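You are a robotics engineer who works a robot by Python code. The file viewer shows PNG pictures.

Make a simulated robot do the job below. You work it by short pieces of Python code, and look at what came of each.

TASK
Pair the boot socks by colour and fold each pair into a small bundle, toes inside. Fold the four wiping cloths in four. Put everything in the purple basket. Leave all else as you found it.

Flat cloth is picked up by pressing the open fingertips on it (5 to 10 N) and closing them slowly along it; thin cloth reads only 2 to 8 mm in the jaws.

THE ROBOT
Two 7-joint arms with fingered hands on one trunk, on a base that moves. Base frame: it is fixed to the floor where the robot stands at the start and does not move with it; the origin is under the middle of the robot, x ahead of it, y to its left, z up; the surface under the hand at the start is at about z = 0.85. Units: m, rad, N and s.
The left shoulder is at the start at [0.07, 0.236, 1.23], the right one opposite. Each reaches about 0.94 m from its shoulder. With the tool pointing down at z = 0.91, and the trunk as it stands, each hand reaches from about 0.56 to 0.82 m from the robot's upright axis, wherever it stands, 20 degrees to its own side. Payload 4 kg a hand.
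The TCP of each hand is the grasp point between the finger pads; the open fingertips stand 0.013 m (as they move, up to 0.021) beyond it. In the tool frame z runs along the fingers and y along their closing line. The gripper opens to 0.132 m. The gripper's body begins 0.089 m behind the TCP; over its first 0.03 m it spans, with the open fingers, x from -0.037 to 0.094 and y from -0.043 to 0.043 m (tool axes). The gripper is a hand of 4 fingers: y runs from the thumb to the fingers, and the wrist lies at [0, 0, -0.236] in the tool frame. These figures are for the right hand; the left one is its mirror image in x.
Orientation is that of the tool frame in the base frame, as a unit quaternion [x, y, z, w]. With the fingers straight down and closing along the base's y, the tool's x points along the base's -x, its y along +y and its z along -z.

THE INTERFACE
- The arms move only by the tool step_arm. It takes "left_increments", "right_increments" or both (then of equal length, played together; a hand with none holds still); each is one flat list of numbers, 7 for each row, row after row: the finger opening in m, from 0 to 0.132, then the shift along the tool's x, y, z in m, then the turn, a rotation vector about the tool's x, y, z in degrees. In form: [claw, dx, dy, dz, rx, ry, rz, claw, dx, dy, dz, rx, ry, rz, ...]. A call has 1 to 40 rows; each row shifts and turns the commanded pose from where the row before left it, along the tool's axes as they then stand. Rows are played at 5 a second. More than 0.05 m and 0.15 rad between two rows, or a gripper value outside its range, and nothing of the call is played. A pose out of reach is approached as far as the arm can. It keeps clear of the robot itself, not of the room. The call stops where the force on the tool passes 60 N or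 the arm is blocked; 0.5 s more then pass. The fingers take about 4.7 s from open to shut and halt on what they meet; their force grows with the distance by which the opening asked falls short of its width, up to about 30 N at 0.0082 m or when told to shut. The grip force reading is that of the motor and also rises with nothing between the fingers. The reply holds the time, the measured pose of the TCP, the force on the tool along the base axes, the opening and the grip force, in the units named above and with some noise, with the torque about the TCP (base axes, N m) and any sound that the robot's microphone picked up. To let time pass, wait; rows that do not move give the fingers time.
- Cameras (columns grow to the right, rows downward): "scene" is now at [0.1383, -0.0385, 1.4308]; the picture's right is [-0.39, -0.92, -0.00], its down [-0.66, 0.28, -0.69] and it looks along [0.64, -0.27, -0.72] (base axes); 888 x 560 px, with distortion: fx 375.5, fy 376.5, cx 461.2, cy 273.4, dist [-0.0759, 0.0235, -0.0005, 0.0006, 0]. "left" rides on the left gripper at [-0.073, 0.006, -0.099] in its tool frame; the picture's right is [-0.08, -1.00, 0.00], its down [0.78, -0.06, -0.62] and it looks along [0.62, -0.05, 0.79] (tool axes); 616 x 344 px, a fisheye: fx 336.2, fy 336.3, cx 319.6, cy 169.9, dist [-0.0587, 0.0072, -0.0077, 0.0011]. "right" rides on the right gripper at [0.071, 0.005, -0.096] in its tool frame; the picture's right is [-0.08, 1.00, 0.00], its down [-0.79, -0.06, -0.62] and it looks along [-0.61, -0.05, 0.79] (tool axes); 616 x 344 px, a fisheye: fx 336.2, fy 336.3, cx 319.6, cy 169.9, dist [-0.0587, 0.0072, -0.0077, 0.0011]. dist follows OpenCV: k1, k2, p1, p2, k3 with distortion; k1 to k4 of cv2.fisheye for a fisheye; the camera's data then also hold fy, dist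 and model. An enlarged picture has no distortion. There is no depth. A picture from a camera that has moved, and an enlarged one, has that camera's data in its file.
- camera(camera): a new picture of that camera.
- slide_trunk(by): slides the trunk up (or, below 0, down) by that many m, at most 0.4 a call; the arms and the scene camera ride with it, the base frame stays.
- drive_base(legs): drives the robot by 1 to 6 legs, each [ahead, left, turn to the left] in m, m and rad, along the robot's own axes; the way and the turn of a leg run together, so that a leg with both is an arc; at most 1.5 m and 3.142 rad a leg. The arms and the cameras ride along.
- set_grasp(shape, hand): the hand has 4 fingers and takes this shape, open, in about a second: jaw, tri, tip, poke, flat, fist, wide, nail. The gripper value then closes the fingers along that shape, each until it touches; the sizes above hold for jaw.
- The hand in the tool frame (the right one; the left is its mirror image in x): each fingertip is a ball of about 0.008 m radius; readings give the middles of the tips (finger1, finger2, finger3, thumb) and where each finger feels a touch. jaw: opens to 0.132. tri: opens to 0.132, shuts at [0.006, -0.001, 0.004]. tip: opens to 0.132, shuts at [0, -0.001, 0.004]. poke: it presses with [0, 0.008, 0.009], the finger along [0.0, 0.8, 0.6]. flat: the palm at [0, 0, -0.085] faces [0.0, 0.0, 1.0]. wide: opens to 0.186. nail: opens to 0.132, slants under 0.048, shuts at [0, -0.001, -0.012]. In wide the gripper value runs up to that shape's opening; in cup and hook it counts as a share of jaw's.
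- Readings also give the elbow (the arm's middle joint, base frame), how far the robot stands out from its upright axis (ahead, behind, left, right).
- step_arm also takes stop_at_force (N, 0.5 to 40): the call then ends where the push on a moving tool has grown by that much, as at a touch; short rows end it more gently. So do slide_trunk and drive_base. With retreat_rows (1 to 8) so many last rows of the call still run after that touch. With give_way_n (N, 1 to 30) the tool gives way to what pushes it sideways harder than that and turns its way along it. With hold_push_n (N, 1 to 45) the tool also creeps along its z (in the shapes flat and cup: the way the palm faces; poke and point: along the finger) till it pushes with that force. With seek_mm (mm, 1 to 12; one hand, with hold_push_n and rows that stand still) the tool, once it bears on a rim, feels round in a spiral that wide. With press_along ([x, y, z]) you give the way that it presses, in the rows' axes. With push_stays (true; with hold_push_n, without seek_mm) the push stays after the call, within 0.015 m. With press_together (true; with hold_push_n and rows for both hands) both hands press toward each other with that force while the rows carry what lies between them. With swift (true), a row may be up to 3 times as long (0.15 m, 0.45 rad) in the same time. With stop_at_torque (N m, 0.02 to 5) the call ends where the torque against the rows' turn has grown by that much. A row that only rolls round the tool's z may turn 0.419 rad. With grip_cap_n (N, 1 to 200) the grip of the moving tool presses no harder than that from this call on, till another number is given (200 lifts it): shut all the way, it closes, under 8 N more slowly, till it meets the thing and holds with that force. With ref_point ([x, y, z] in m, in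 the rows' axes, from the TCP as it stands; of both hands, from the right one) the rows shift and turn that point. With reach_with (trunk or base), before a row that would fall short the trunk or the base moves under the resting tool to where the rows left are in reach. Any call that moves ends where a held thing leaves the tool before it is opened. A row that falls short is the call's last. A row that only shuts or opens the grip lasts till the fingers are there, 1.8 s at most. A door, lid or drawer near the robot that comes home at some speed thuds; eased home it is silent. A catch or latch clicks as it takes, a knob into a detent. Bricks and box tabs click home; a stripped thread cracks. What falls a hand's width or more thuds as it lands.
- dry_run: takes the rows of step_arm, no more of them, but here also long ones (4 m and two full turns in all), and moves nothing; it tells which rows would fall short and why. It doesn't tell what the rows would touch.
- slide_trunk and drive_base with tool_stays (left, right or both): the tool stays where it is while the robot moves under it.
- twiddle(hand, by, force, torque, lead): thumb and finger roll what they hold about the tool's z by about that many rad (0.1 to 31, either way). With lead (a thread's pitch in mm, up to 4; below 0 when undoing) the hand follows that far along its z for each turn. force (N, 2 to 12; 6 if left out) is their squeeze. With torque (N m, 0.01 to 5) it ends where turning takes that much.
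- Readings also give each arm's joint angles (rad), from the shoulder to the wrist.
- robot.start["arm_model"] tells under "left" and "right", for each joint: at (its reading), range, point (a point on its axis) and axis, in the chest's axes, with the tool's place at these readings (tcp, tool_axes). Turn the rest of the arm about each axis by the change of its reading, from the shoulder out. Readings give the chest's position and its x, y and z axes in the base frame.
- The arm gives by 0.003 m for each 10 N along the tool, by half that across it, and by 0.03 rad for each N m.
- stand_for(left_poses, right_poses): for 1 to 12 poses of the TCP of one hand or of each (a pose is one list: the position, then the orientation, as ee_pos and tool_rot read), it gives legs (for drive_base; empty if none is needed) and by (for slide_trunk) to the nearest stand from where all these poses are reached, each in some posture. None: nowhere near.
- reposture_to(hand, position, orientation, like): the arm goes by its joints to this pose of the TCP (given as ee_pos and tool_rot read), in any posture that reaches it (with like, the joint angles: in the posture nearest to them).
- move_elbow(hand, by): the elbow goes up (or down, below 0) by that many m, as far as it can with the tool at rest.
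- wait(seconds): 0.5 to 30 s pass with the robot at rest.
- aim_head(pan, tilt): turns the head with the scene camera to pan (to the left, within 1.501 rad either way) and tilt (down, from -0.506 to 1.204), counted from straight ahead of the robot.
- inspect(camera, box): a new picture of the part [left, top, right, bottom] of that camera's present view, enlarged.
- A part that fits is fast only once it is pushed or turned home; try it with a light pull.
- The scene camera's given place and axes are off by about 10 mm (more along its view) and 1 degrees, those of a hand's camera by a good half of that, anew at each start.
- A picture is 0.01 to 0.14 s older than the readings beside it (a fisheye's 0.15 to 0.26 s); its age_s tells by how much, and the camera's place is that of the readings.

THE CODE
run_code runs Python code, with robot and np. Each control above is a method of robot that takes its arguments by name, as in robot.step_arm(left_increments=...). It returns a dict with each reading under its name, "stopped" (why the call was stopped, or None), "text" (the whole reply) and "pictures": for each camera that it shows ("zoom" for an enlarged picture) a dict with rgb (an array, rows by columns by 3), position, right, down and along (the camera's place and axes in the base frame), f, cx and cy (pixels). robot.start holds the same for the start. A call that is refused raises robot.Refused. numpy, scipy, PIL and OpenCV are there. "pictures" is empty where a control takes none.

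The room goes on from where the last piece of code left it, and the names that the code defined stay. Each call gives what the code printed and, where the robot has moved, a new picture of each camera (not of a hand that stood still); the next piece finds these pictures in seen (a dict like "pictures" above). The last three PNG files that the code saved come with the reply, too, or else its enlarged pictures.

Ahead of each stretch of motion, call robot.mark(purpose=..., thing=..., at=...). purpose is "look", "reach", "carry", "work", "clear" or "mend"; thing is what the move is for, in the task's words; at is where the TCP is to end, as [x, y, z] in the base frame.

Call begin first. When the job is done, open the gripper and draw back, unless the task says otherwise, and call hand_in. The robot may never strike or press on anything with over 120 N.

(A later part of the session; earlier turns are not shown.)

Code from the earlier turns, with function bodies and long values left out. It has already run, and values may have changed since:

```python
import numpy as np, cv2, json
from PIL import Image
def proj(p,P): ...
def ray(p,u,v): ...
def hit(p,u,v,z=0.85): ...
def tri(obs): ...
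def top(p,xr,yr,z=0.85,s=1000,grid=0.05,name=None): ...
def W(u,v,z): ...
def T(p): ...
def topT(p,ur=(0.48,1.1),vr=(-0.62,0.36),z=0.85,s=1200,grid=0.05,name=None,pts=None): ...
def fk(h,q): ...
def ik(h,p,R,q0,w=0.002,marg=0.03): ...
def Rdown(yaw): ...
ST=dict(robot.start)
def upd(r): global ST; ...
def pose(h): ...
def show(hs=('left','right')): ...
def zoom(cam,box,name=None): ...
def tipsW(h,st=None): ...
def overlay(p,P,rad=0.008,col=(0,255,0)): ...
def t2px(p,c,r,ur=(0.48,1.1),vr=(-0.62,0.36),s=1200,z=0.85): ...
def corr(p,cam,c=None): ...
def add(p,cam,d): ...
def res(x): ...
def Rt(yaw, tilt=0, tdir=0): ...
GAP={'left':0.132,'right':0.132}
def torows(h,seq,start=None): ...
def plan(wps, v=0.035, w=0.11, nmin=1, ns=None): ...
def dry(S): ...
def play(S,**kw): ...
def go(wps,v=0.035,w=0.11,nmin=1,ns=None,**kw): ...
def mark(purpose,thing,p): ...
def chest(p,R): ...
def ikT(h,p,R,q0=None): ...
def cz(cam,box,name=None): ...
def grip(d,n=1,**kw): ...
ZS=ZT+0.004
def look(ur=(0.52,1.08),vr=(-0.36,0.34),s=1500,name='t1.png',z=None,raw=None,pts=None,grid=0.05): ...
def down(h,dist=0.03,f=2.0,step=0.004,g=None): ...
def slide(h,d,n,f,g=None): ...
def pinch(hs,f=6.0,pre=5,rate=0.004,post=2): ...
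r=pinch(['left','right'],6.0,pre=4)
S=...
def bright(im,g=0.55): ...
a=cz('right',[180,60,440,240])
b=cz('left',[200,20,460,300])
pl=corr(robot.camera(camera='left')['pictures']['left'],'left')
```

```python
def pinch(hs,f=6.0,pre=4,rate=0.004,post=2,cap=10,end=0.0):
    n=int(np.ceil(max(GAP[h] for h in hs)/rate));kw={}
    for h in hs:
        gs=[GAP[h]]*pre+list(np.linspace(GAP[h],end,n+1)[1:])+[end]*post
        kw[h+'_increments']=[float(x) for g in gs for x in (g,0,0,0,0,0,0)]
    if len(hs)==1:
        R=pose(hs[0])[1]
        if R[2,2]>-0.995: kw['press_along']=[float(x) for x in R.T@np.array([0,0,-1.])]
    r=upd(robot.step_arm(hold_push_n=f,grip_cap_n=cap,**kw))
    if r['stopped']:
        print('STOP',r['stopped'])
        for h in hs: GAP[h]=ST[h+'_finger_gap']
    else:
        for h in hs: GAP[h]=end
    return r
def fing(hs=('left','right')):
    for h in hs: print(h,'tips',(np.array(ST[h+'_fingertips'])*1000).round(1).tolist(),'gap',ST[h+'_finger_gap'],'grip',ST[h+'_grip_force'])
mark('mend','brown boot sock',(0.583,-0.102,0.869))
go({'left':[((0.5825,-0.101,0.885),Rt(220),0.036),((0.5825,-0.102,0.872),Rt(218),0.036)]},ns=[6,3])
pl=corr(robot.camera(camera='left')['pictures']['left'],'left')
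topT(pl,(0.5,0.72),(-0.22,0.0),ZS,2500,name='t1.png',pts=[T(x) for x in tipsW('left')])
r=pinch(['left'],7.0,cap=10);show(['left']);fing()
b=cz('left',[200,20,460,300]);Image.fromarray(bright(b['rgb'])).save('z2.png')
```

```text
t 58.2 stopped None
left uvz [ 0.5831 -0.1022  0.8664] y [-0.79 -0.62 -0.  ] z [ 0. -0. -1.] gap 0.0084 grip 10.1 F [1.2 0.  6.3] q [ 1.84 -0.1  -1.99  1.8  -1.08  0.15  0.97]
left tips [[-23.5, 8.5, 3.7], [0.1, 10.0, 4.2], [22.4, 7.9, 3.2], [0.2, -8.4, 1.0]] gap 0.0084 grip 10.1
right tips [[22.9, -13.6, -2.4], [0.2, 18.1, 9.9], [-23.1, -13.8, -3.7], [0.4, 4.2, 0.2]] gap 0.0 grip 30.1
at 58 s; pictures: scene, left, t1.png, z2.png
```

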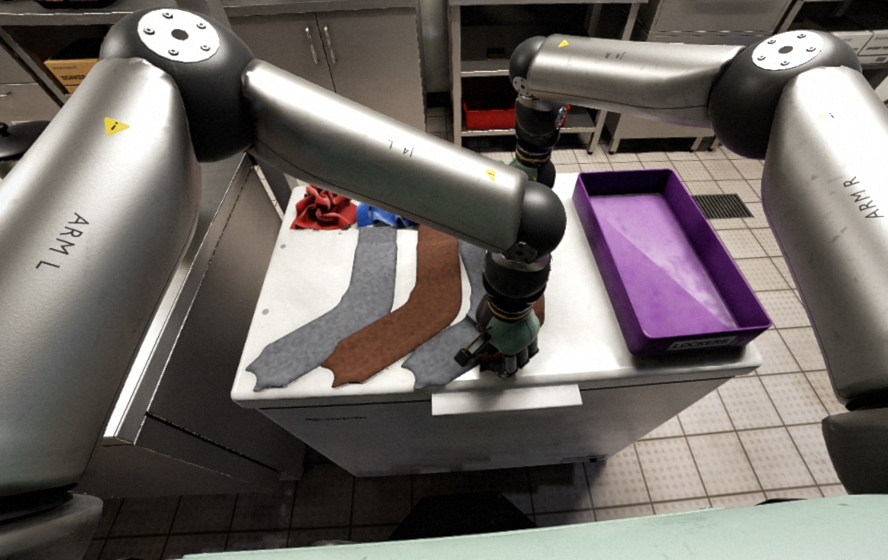

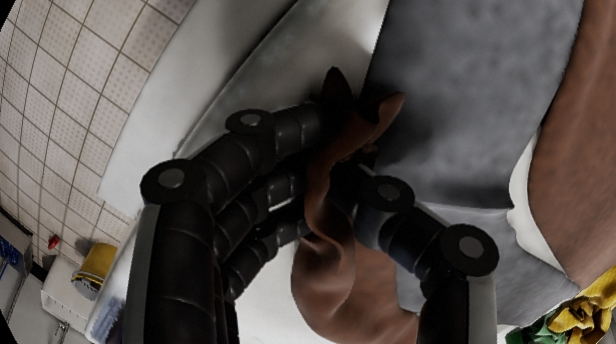

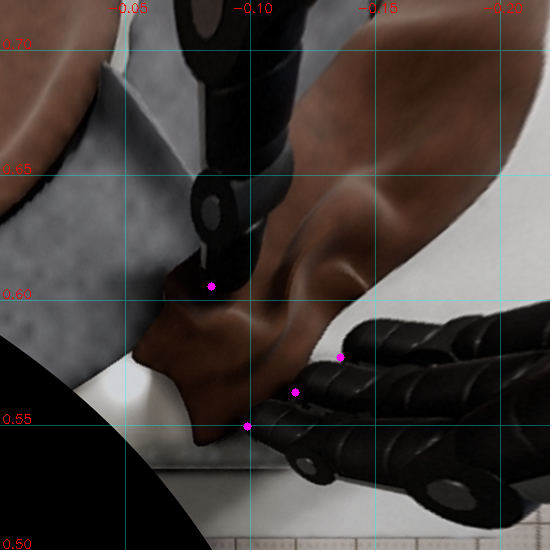

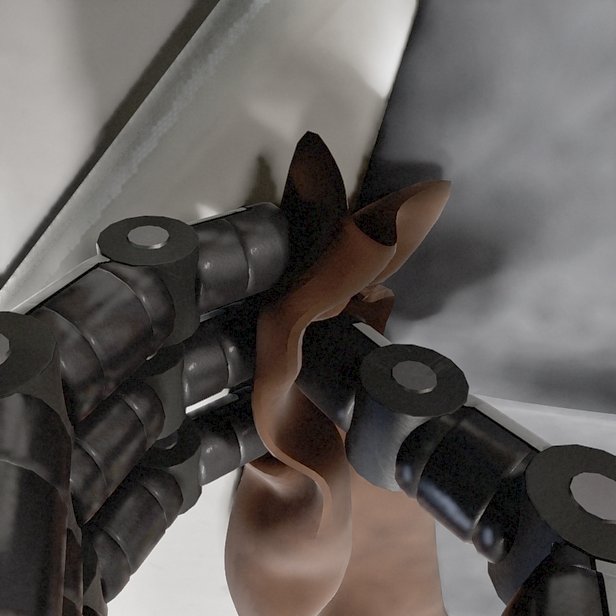

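```python
def hc(h): return corr(robot.camera(camera=h)['pictures'][h],h)
pr=hc('right');Image.fromarray(cv2.resize(bright(pr['rgb']),None,fx=1.6,fy=1.6)).save('z1.png')
topT(pr,(0.76,1.0),(-0.3,-0.0),ZS,2500,name='t1.png',pts=[T(x) for x in tipsW('right')])
```

```text
at 58 s; pictures: z1.png, t1.png
```

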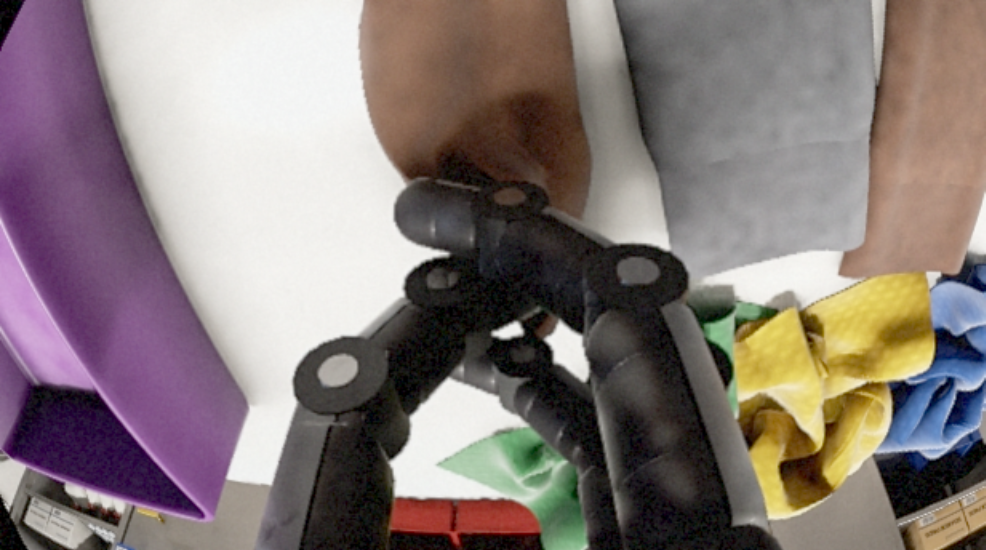

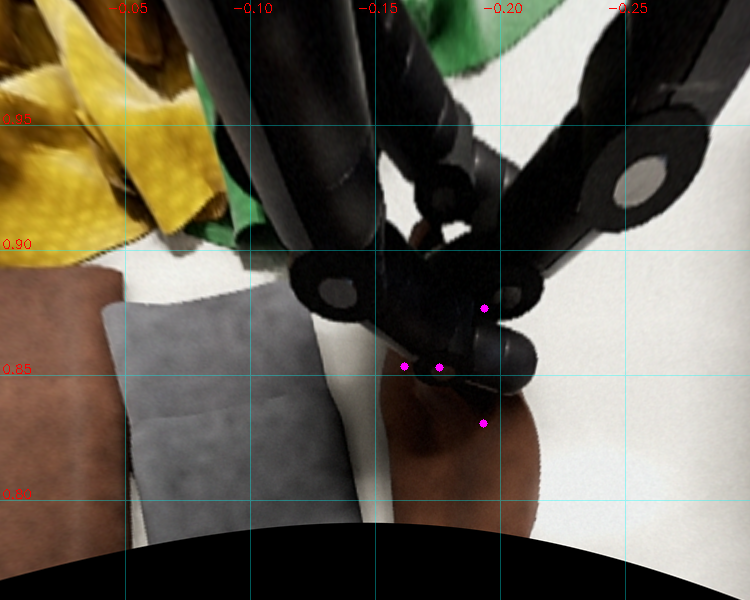

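```python
mark('carry','brown boot sock',(0.557,0.093,1.02))
go({'left':[((0.583,-0.102,0.885),None,0),((0.578,-0.09,0.95),Rt(216),0)],
    'right':[((0.854,-0.181,0.90),None,0),((0.853,-0.18,0.95),None,0)]},v=[0.008,0.018],grip_cap_n=10);show();fing()
```

```text
t 60.9 stopped None
left uvz [ 0.5775 -0.0898  0.9471] y [-0.81 -0.59  0.  ] z [ 0.  0. -1.] gap 0.0042 grip 9.9 F [ 0.   0.  -0.1] q [ 1.98 -0.01 -1.86  1.9  -1.16  0.28  0.97]
right uvz [ 0.8526 -0.1795  0.9511] y [ 0.  1. -0.] z [-0. -0. -1.] gap 0.0 grip 10.1 F [ 0.2 -0.3  0. ] q [ 1.87  0.23 -2.13  1.08 -1.28  0.48  0.85]
left tips [[-23.2, 4.7, 2.7], [-0.5, 11.1, 5.4], [23.3, 5.7, 3.7], [0.5, -7.7, 2.6]] gap 0.0042 grip 9.9
right tips [[22.4, -5.1, 2.5], [-0.1, 15.4, 10.4], [-23.1, -5.6, 1.6], [0.4, 4.2, 0.2]] gap 0.0 grip 10.1
at 61 s; pictures: scene, right, left
```

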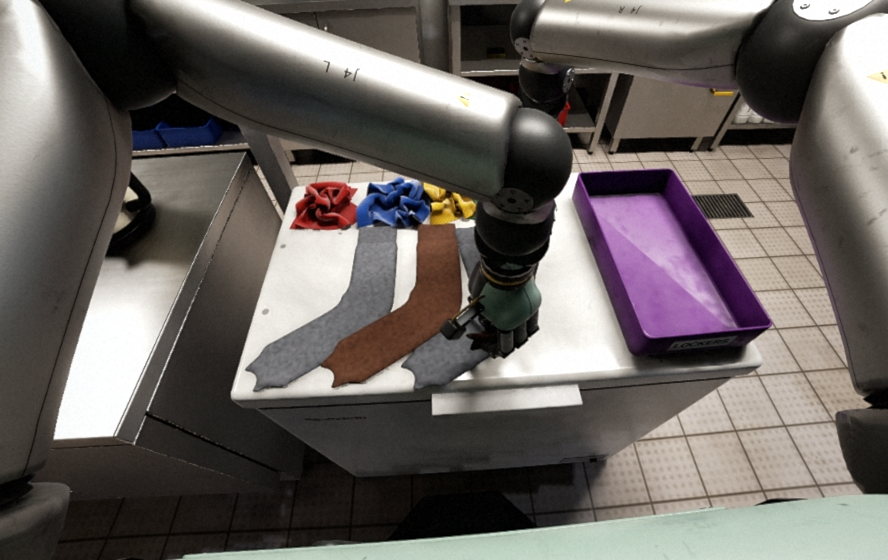

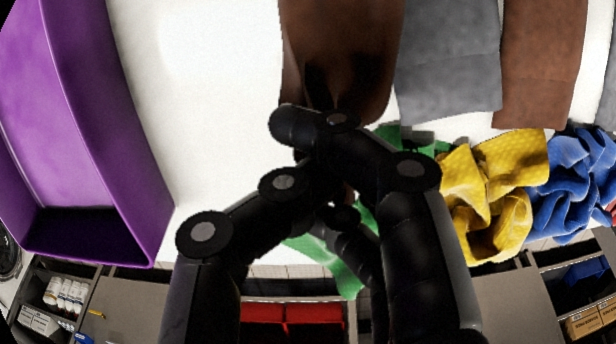

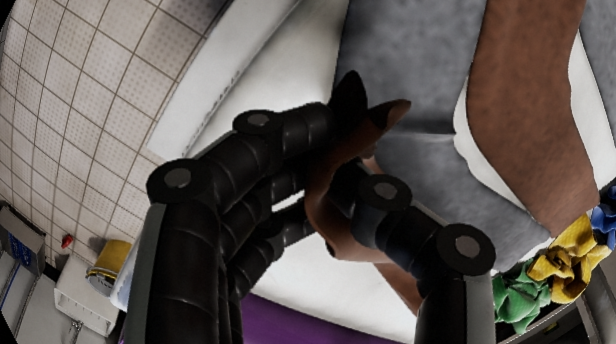

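```python
go({'left':[((0.570,-0.03,0.99),Rt(214),0),((0.560,0.10,1.0),Rt(212),0)],
    'right':[((0.848,-0.165,0.99),None,0),((0.842,-0.049,1.0),None,0)]},v=[0.018,0.02]);show();fing()
Z=cz('scene',[280,130,580,400],'z1.png')
```

```text
t 64.2 stopped None
left uvz [0.5611 0.1004 1.0003] y [-0.85 -0.53 -0.  ] z [-0.    0.01 -1.  ] gap 0.0039 grip 10.3 F [ 0.4 -0.1 -0.2] q [ 2.15  0.56 -1.9   2.35 -1.23  0.34  0.74]
right uvz [ 0.8422 -0.0486  0.9997] y [ 0.  1. -0.] z [-0. -0. -1.] gap 0.0 grip 10.2 F [-0.4  0.1  0.1] q [ 1.96 -0.08 -2.2   0.93 -1.26  0.7   1.  ]
left tips [[-23.2, 4.7, 2.7], [-0.5, 11.1, 5.4], [23.3, 5.7, 3.7], [0.5, -7.7, 2.6]] gap 0.0039 grip 10.3
right tips [[22.4, -5.1, 2.5], [-0.1, 15.4, 10.4], [-23.1, -5.6, 1.6], [0.4, 4.2, 0.2]] gap 0.0 grip 10.2
at 64 s; pictures: scene, right, left, z1.png
```

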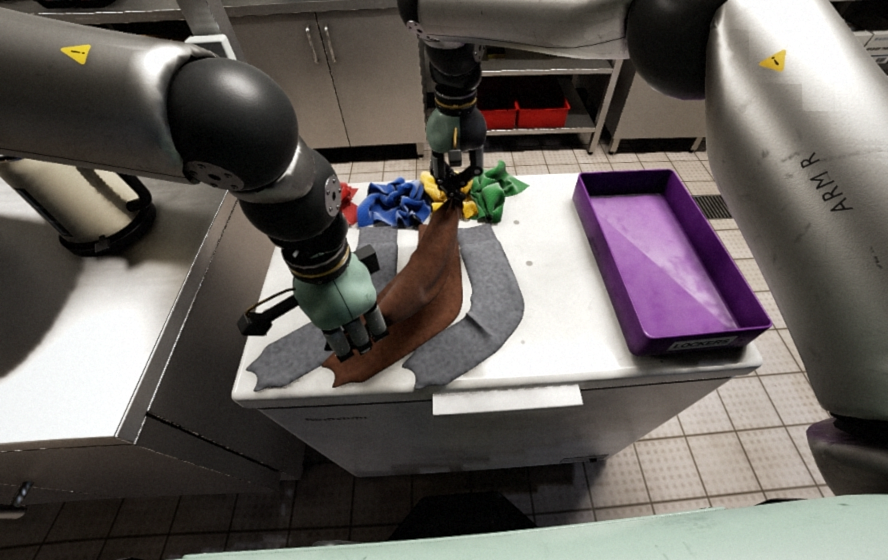

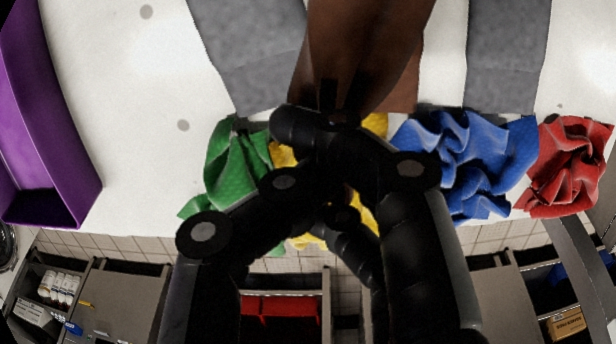

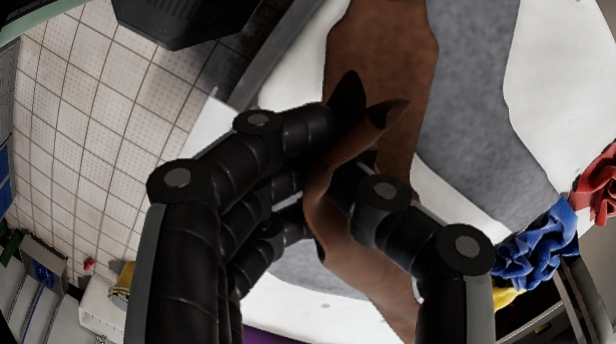

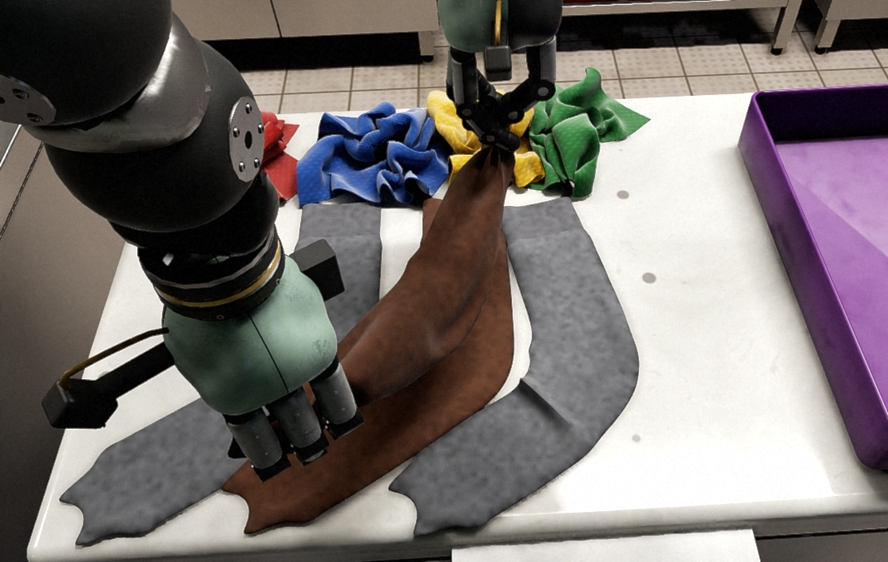

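```python
def arc_pts(A,B,side,lst):
    A=np.array(A,float);B=np.array(B,float);d=B-A;d[2]=0;d/=np.linalg.norm(d);n=side*np.array([d[1],-d[0],0])
    return [np.r_[(A+n*o)[:2],z] for o,z in lst],[np.r_[(B+n*o)[:2],z] for o,z in lst]
A=(0.583,0.141,0);B=(0.863,-0.011,0)
a,b=arc_pts(A,B,1,[(0.078,0.968),(0.04,0.945),(0.012,0.912),(0.002,0.888)]);print(a,b)
mark('carry','brown boot sock',(0.583,0.141,0.875))
go({'left':[(p,None,0) for p in a],'right':[(p,None,0) for p in b]},v=0.014);show()
Z=look(ur=(0.52,1.0),vr=(-0.2,0.32),s=1600,raw='z1.png')
```

```text
[array([0.54578683, 0.07244943, 0.968     ]), array([0.56391633, 0.10584586, 0.945     ]), array([0.5772749 , 0.13045376, 0.912     ]), array([0.58204582, 0.13924229, 0.888     ])] [array([ 0.82578683, -0.07955057,  0.968     ]), array([ 0.84391633, -0.04615414,  0.945     ]), array([ 0.8572749 , -0.02154624,  0.912     ]), array([ 0.86204582, -0.01275771,  0.888     ])]
t 68.0 stopped None
left uvz [0.5818 0.1388 0.8871] y [-0.85 -0.53  0.01] z [-0.   -0.01 -1.  ] gap 0.0039 grip 10.1 F [ 0.1 -0.1  0. ] q [ 1.92  0.62 -2.1   2.26 -1.14  0.02  0.55]
right uvz [ 0.8617 -0.0134  0.8878] y [ 0.  1. -0.] z [ 0. -0. -1.] gap 0.0 grip 10.0 F [0.1 0.  0.1] q [ 1.7  -0.27 -2.37  0.59 -1.14  0.74  0.99]
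at 68 s; pictures: scene, right, left, z1.png, t1.png
```

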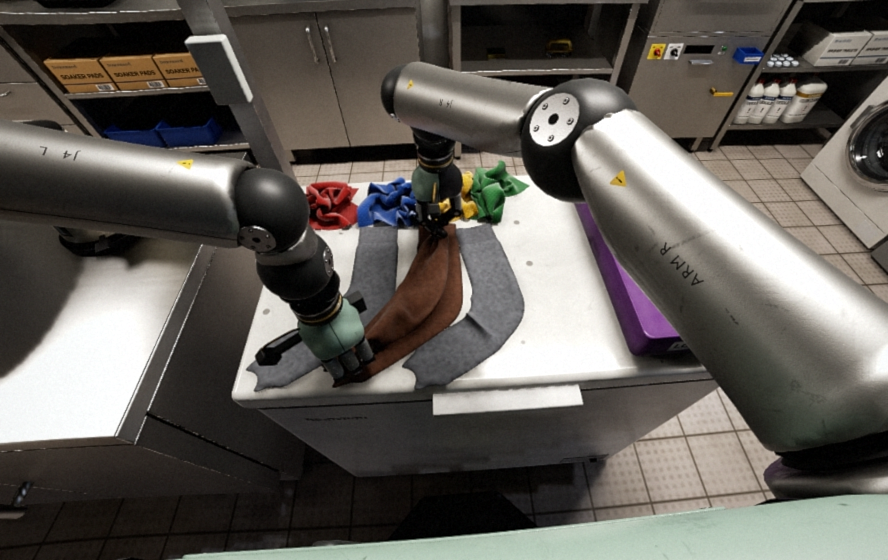

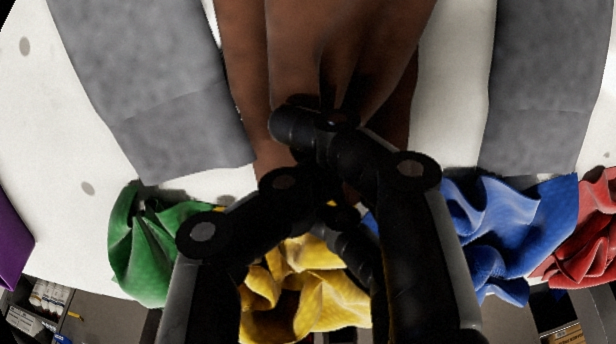

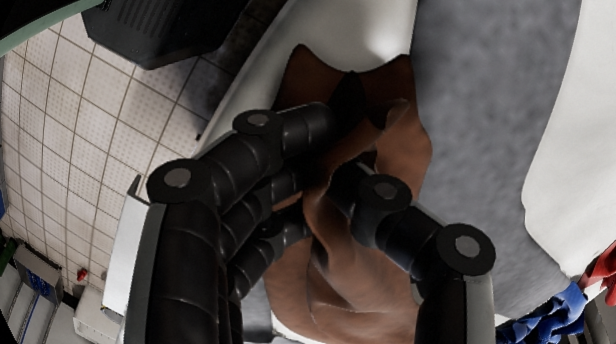

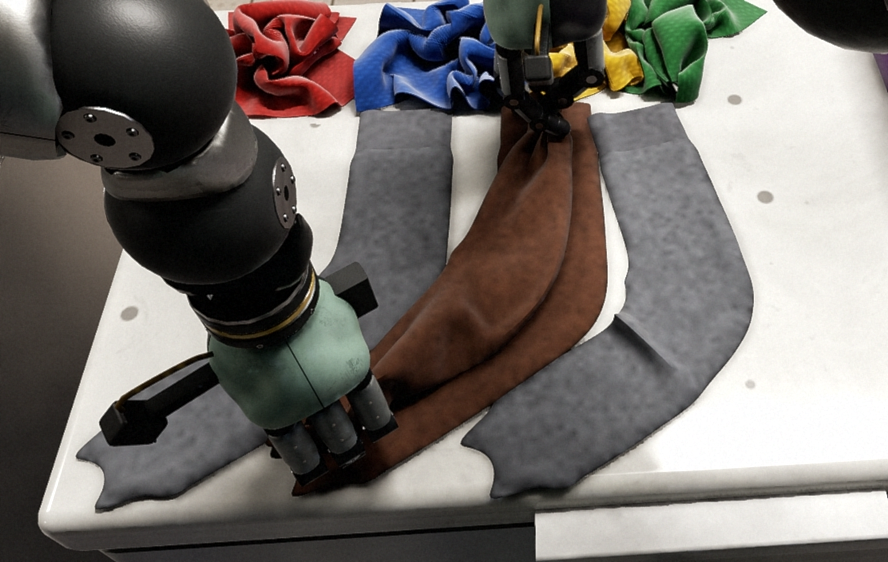

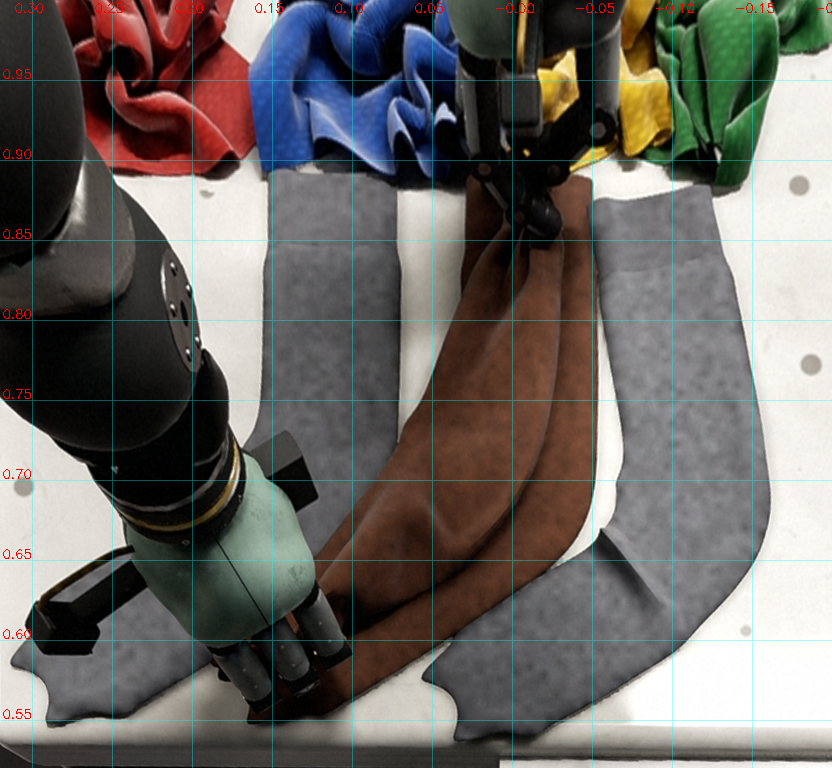

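```python
mark('mend','brown boot sock',(0.585,0.138,0.878))
A=(0.586,0.139,0);B=(0.858,-0.009,0)
a,b=arc_pts(A,B,1,[(0.03,0.945),(0.092,0.968),(0.097,0.94),(0.055,0.928),(0.018,0.902),(0.004,0.880)])
go({'left':[(p,None,0) for p in a],'right':[(p,None,0) for p in b]},v=[0.018,0.018,0.01,0.012,0.012,0.008]);show()
Z=look(ur=(0.52,1.0),vr=(-0.2,0.32),s=1600,raw='z1.png')
```

```text
t 73.2 stopped None
left uvz [0.5844 0.135  0.8799] y [-0.85 -0.53  0.01] z [-0.   -0.01 -1.  ] gap 0.0039 grip 10.1 F [0.2 0.1 0.3] q [ 1.92  0.59 -2.12  2.24 -1.12  0.02  0.55]
right uvz [ 0.8565 -0.0127  0.8805] y [ 0.  1. -0.] z [-0. -0. -1.] gap 0.0 grip 9.9 F [-0.4  0.1  0.6] q [ 1.69 -0.25 -2.31  0.62 -1.16  0.68  0.98]
at 73 s; pictures: scene, right, left, z1.png, t1.png
```

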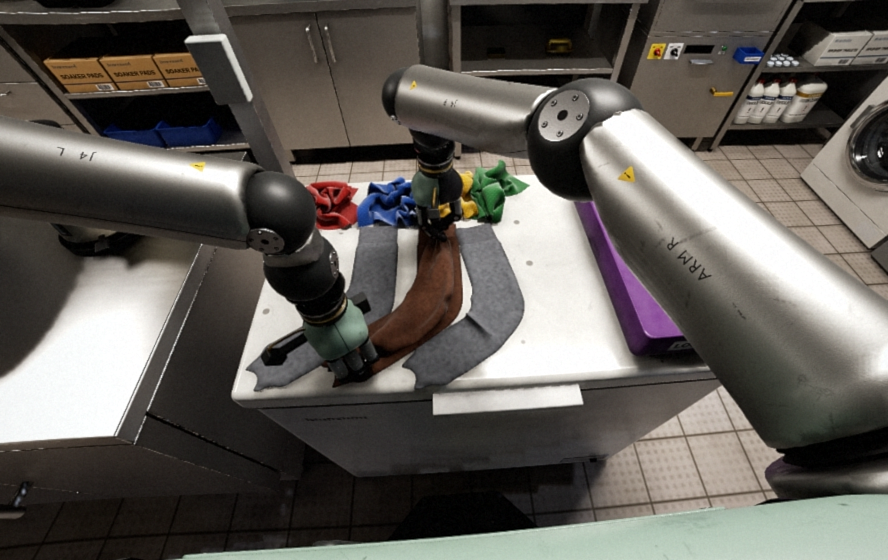

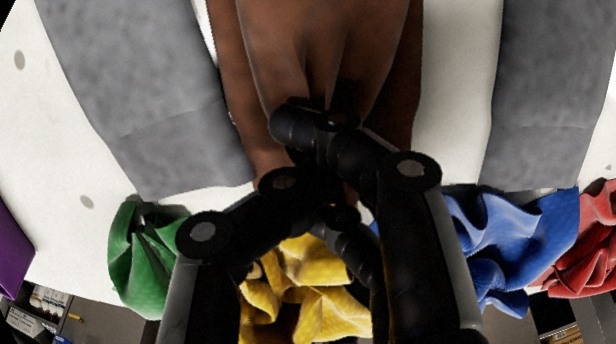

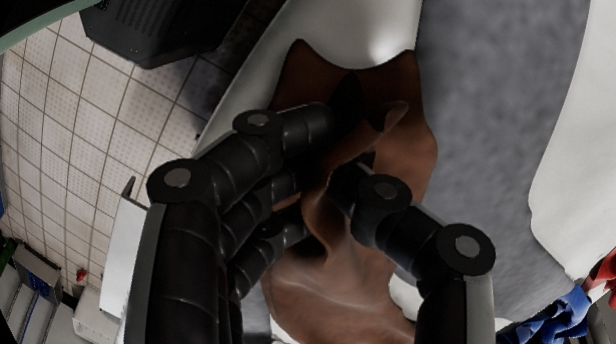

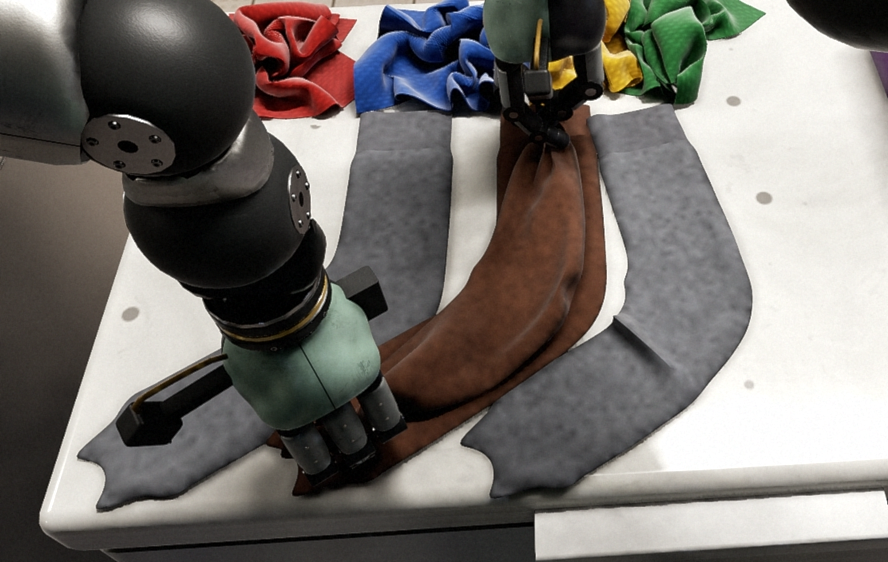

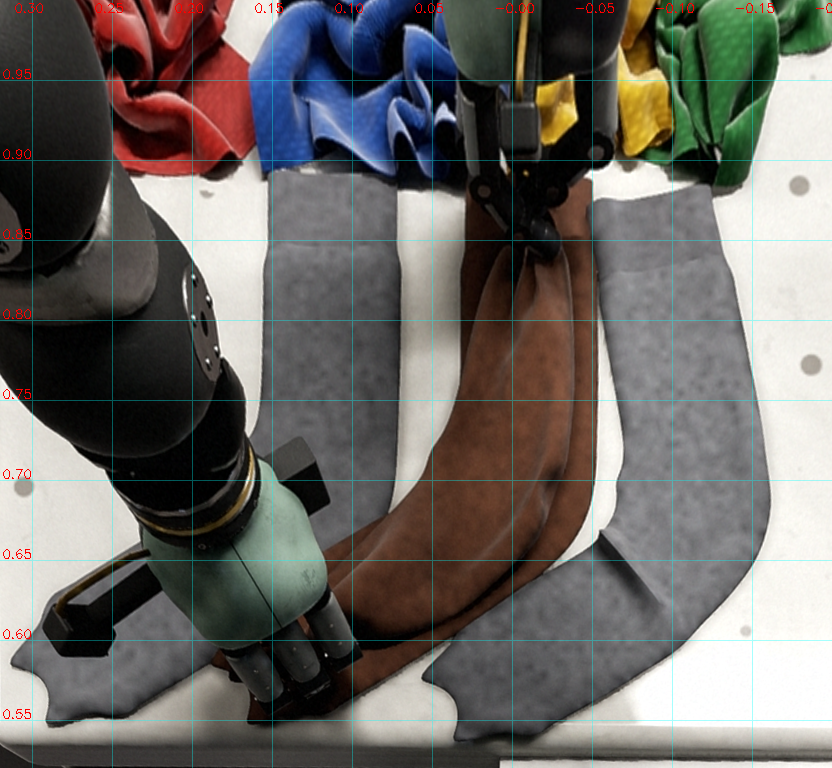

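```python
mark('clear','brown boot sock',(0.84,-0.25,0.95))
pL,RL=pose('left');pR,RR=pose('right')
go({'left':[(pL+[0,0.001,-0.003],None,0.048)],'right':[(pR+[0.002,0,-0.003],None,0.045)]},nmin=9)
go({'left':[(pL+[0,0.001,0.008],None,0.048),(None,None,0.048)],'right':[(pR+[0,-0.005,0.05],None,0.045),((0.83,-0.26,0.96),None,0.05)]},v=[0.018,0.035]);show()
Z=look(ur=(0.52,1.0),vr=(-0.2,0.32),s=1600,name='t1.png')
topT(hc('left'),(0.5,0.75),(0.0,0.25),ZS+0.003,2500,name='t2.png',pts=[T(x) for x in tipsW('left')])
```

```text
t 79.8 stopped None
left uvz [0.5844 0.135  0.8882] y [-0.85 -0.53  0.01] z [-0.01 -0.   -1.  ] gap 0.0468 grip 0.1 F [0.  0.  0.1] q [ 1.93  0.6  -2.11  2.25 -1.13  0.03  0.56]
right uvz [ 0.8282 -0.2612  0.9598] y [ 0.  1. -0.] z [-0. -0. -1.] gap 0.0498 grip 0.0 F [ 0.2 -0.   0.2] q [ 1.98  0.44 -2.23  1.3  -1.21  0.48  0.84]
at 80 s; pictures: scene, right, left, t1.png, t2.png
```

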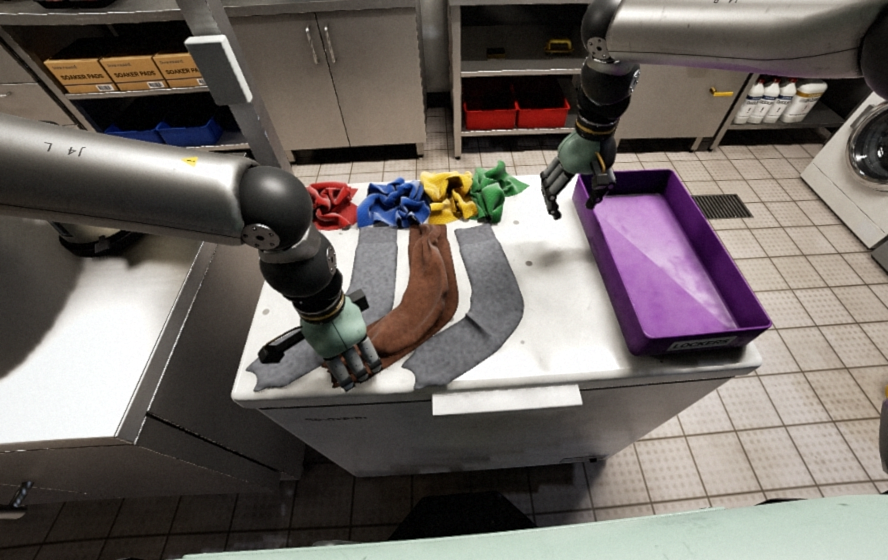

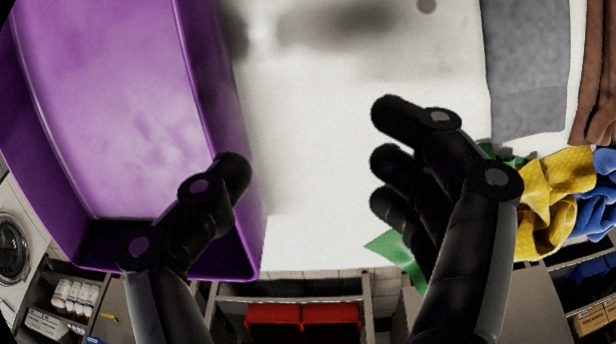

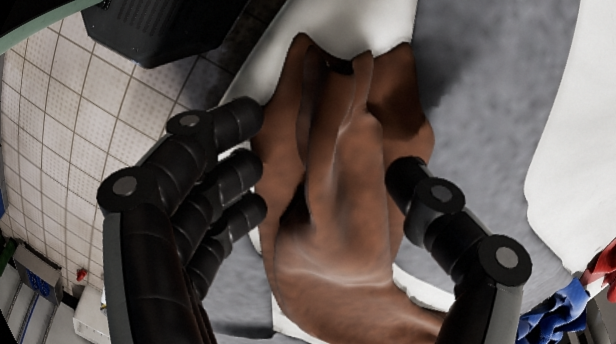

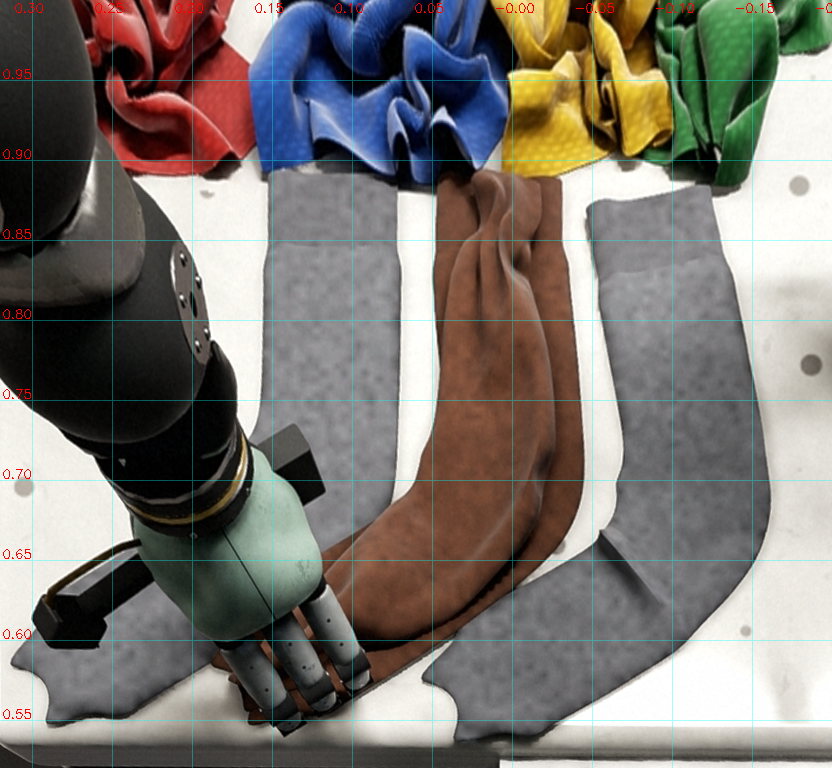

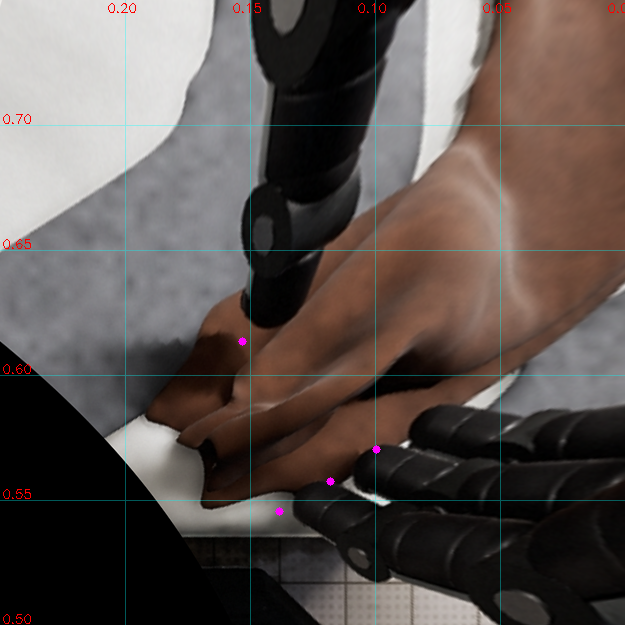

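```python
mark('reach','brown boot socks',(0.585,0.136,0.869))
go({'left':[((0.5855,0.136,0.873),None,0.039)]},nmin=4)
r=pinch(['left'],7.0,cap=10);show(['left']);fing(['left'])
mark('work','brown boot socks',(0.81,0.008,0.885))
if not r['stopped']:
    go({'left':[((0.587,0.135,0.885),None,0),((0.607,0.122,0.925),Rt(217),0)]},v=[0.008,0.014]);fing(['left'])
Z=cz('scene',[230,220,530,420],'z1.png')
```

```text
t 85.9 stopped None
left uvz [0.5845 0.1364 0.8656] y [-0.85 -0.53  0.01] z [-0.   -0.01 -1.  ] gap 0.0078 grip 10.0 F [-0.9 -0.8  8.6] q [ 1.88  0.6  -2.13  2.22 -1.11 -0.02  0.52]
left tips [[-23.4, 7.9, 3.2], [0.3, 12.2, 3.9], [23.3, 7.2, 3.4], [-0.4, -7.8, 0.8]] gap 0.0078 grip 10.0
left tips [[-22.9, 4.9, 2.7], [0.1, 12.0, 5.9], [22.8, 3.8, 3.0], [-0.2, -7.1, 1.7]] gap 0.003 grip 9.8
at 88 s; pictures: scene, left, z1.png
```

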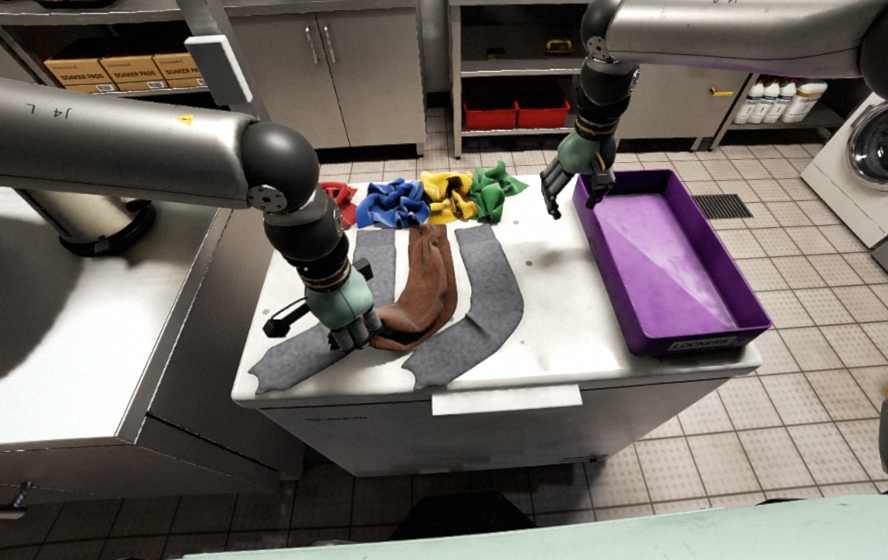

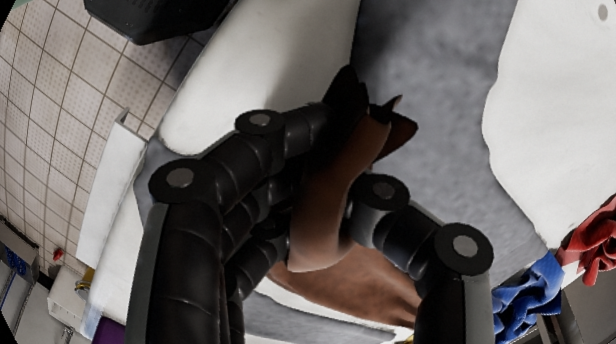

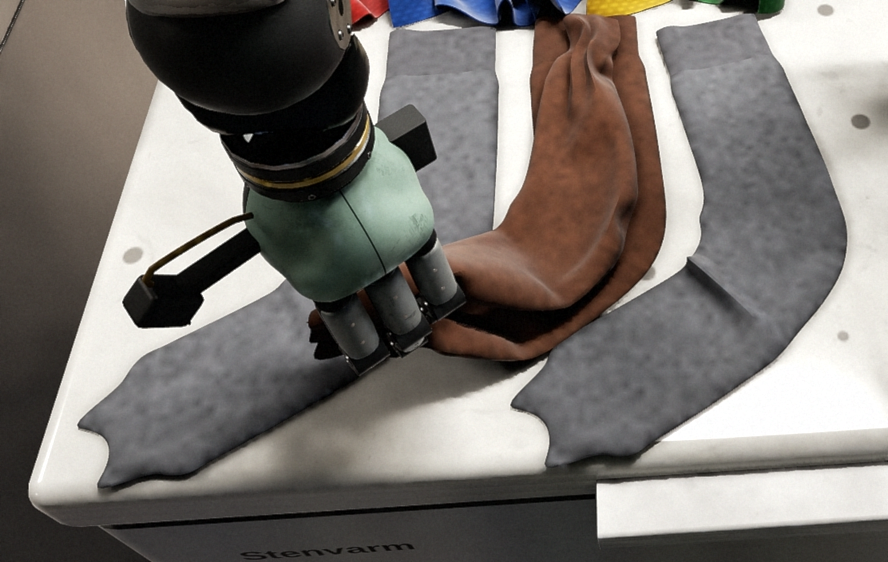

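```python
S=plan({'left':[((0.645,0.098,0.965),Rt(228),0),((0.70,0.062,0.975),Rt(242),0),((0.765,0.025,0.945),Rt(258),0),((0.803,0.008,0.905),Rt(265,8,180),0)]},v=0.016)
print(dry(S));play(S);show(['left']);fing(['left'])
Z=look(ur=(0.52,1.0),vr=(-0.2,0.32),s=1600,raw='z1.png')
```

```text
every row is in reach
left fingertips at the last pose, as now bent (base frame): [[0.735, -0.262, 0.904], [0.752, -0.278, 0.898], [0.776, -0.28, 0.898], [0.761, -0.261, 0.902]]
t 92.3 stopped None
left uvz [0.8039 0.0073 0.9044] y [-0.09 -1.    0.01] z [-0.14  0.01 -0.99] gap 0.0027 grip 10.2 F [ 0.1  0.  -0.3] q [ 1.78 -0.09 -2.19  0.91 -1.26  0.66  0.9 ]
left tips [[-22.2, 4.1, 3.7], [0.1, 12.0, 5.9], [22.8, 3.8, 3.0], [-0.2, -7.1, 1.7]] gap 0.0027 grip 10.2
at 92 s; pictures: scene, left, z1.png, t1.png
```

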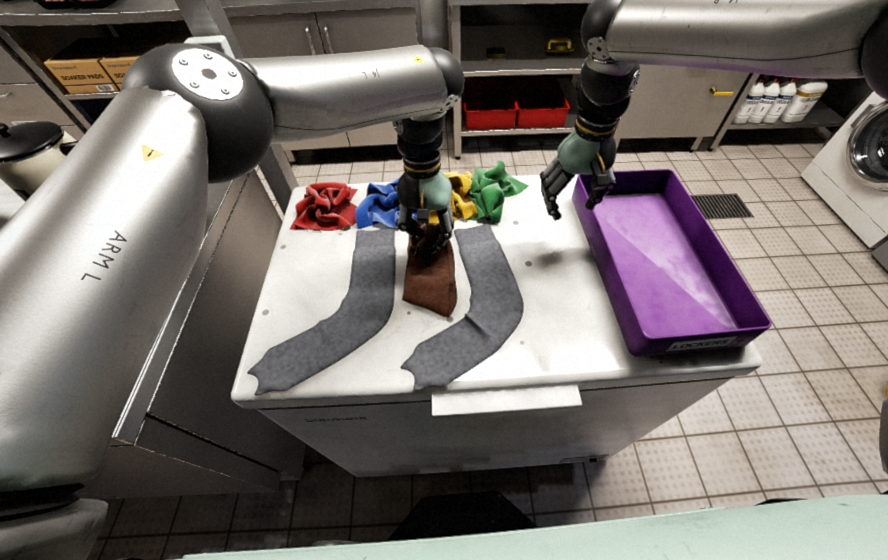

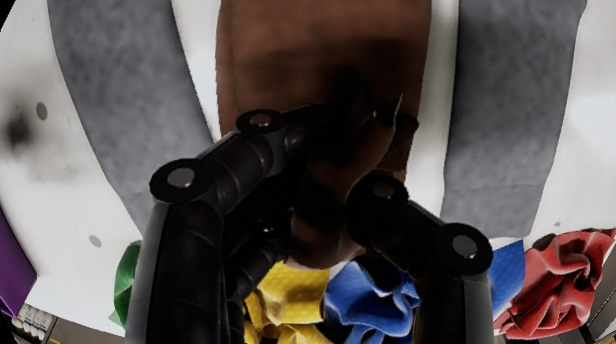

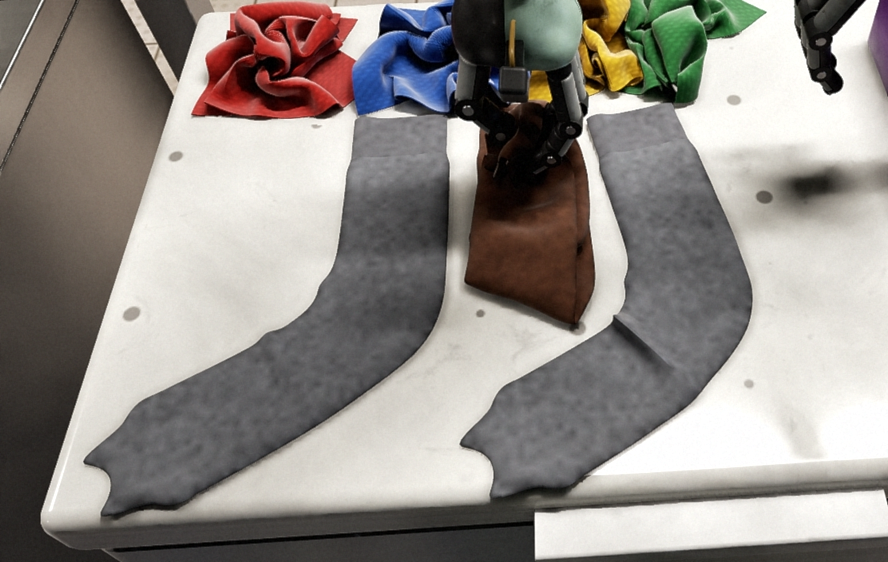

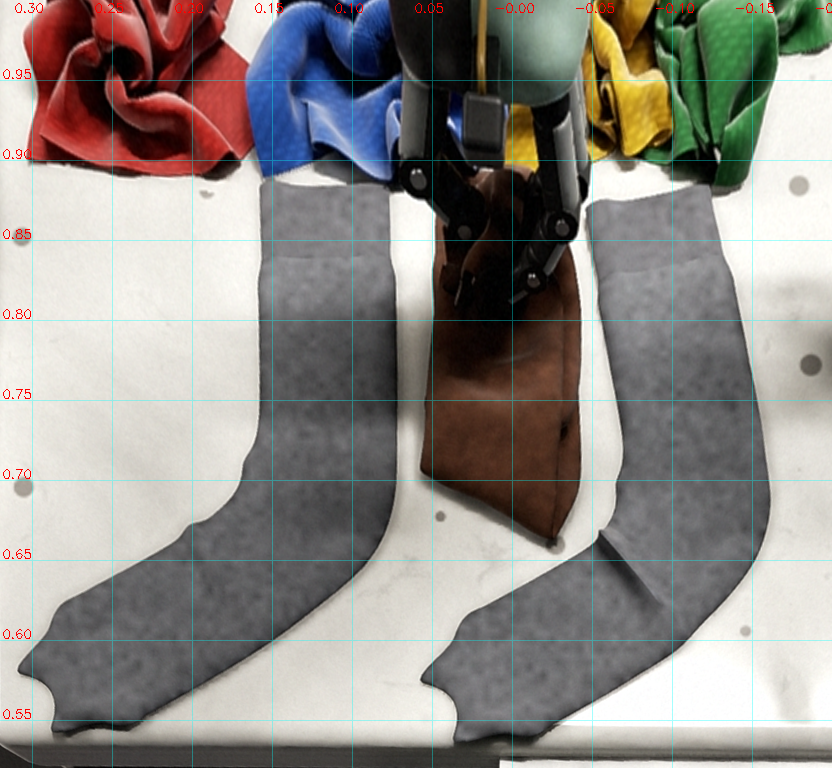

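```python
go({'left':[((0.797,0.008,0.891),None,0)]},v=0.007)
mark('clear','brown boot socks',(0.68,0.24,0.97))
grip({'left':0.04},1)
go({'left':[((0.797,0.01,0.935),None,0.04),((0.68,0.25,0.97),Rt(235),0.04)]},v=[0.015,0.035]);show(['left'])
Z=look(ur=(0.6,0.95),vr=(-0.15,0.15),s=2500,raw='z1.png')
```

```text
t 99.0 stopped None
left uvz [0.6792 0.2498 0.9702] y [-0.57 -0.82  0.  ] z [-0. -0. -1.] gap 0.0396 grip 0.0 F [-0.1 -0.1  0.1] q [ 2.2   0.78 -2.25  1.97 -1.21  0.31  0.48]
at 99 s; pictures: scene, left, z1.png, t1.png
```

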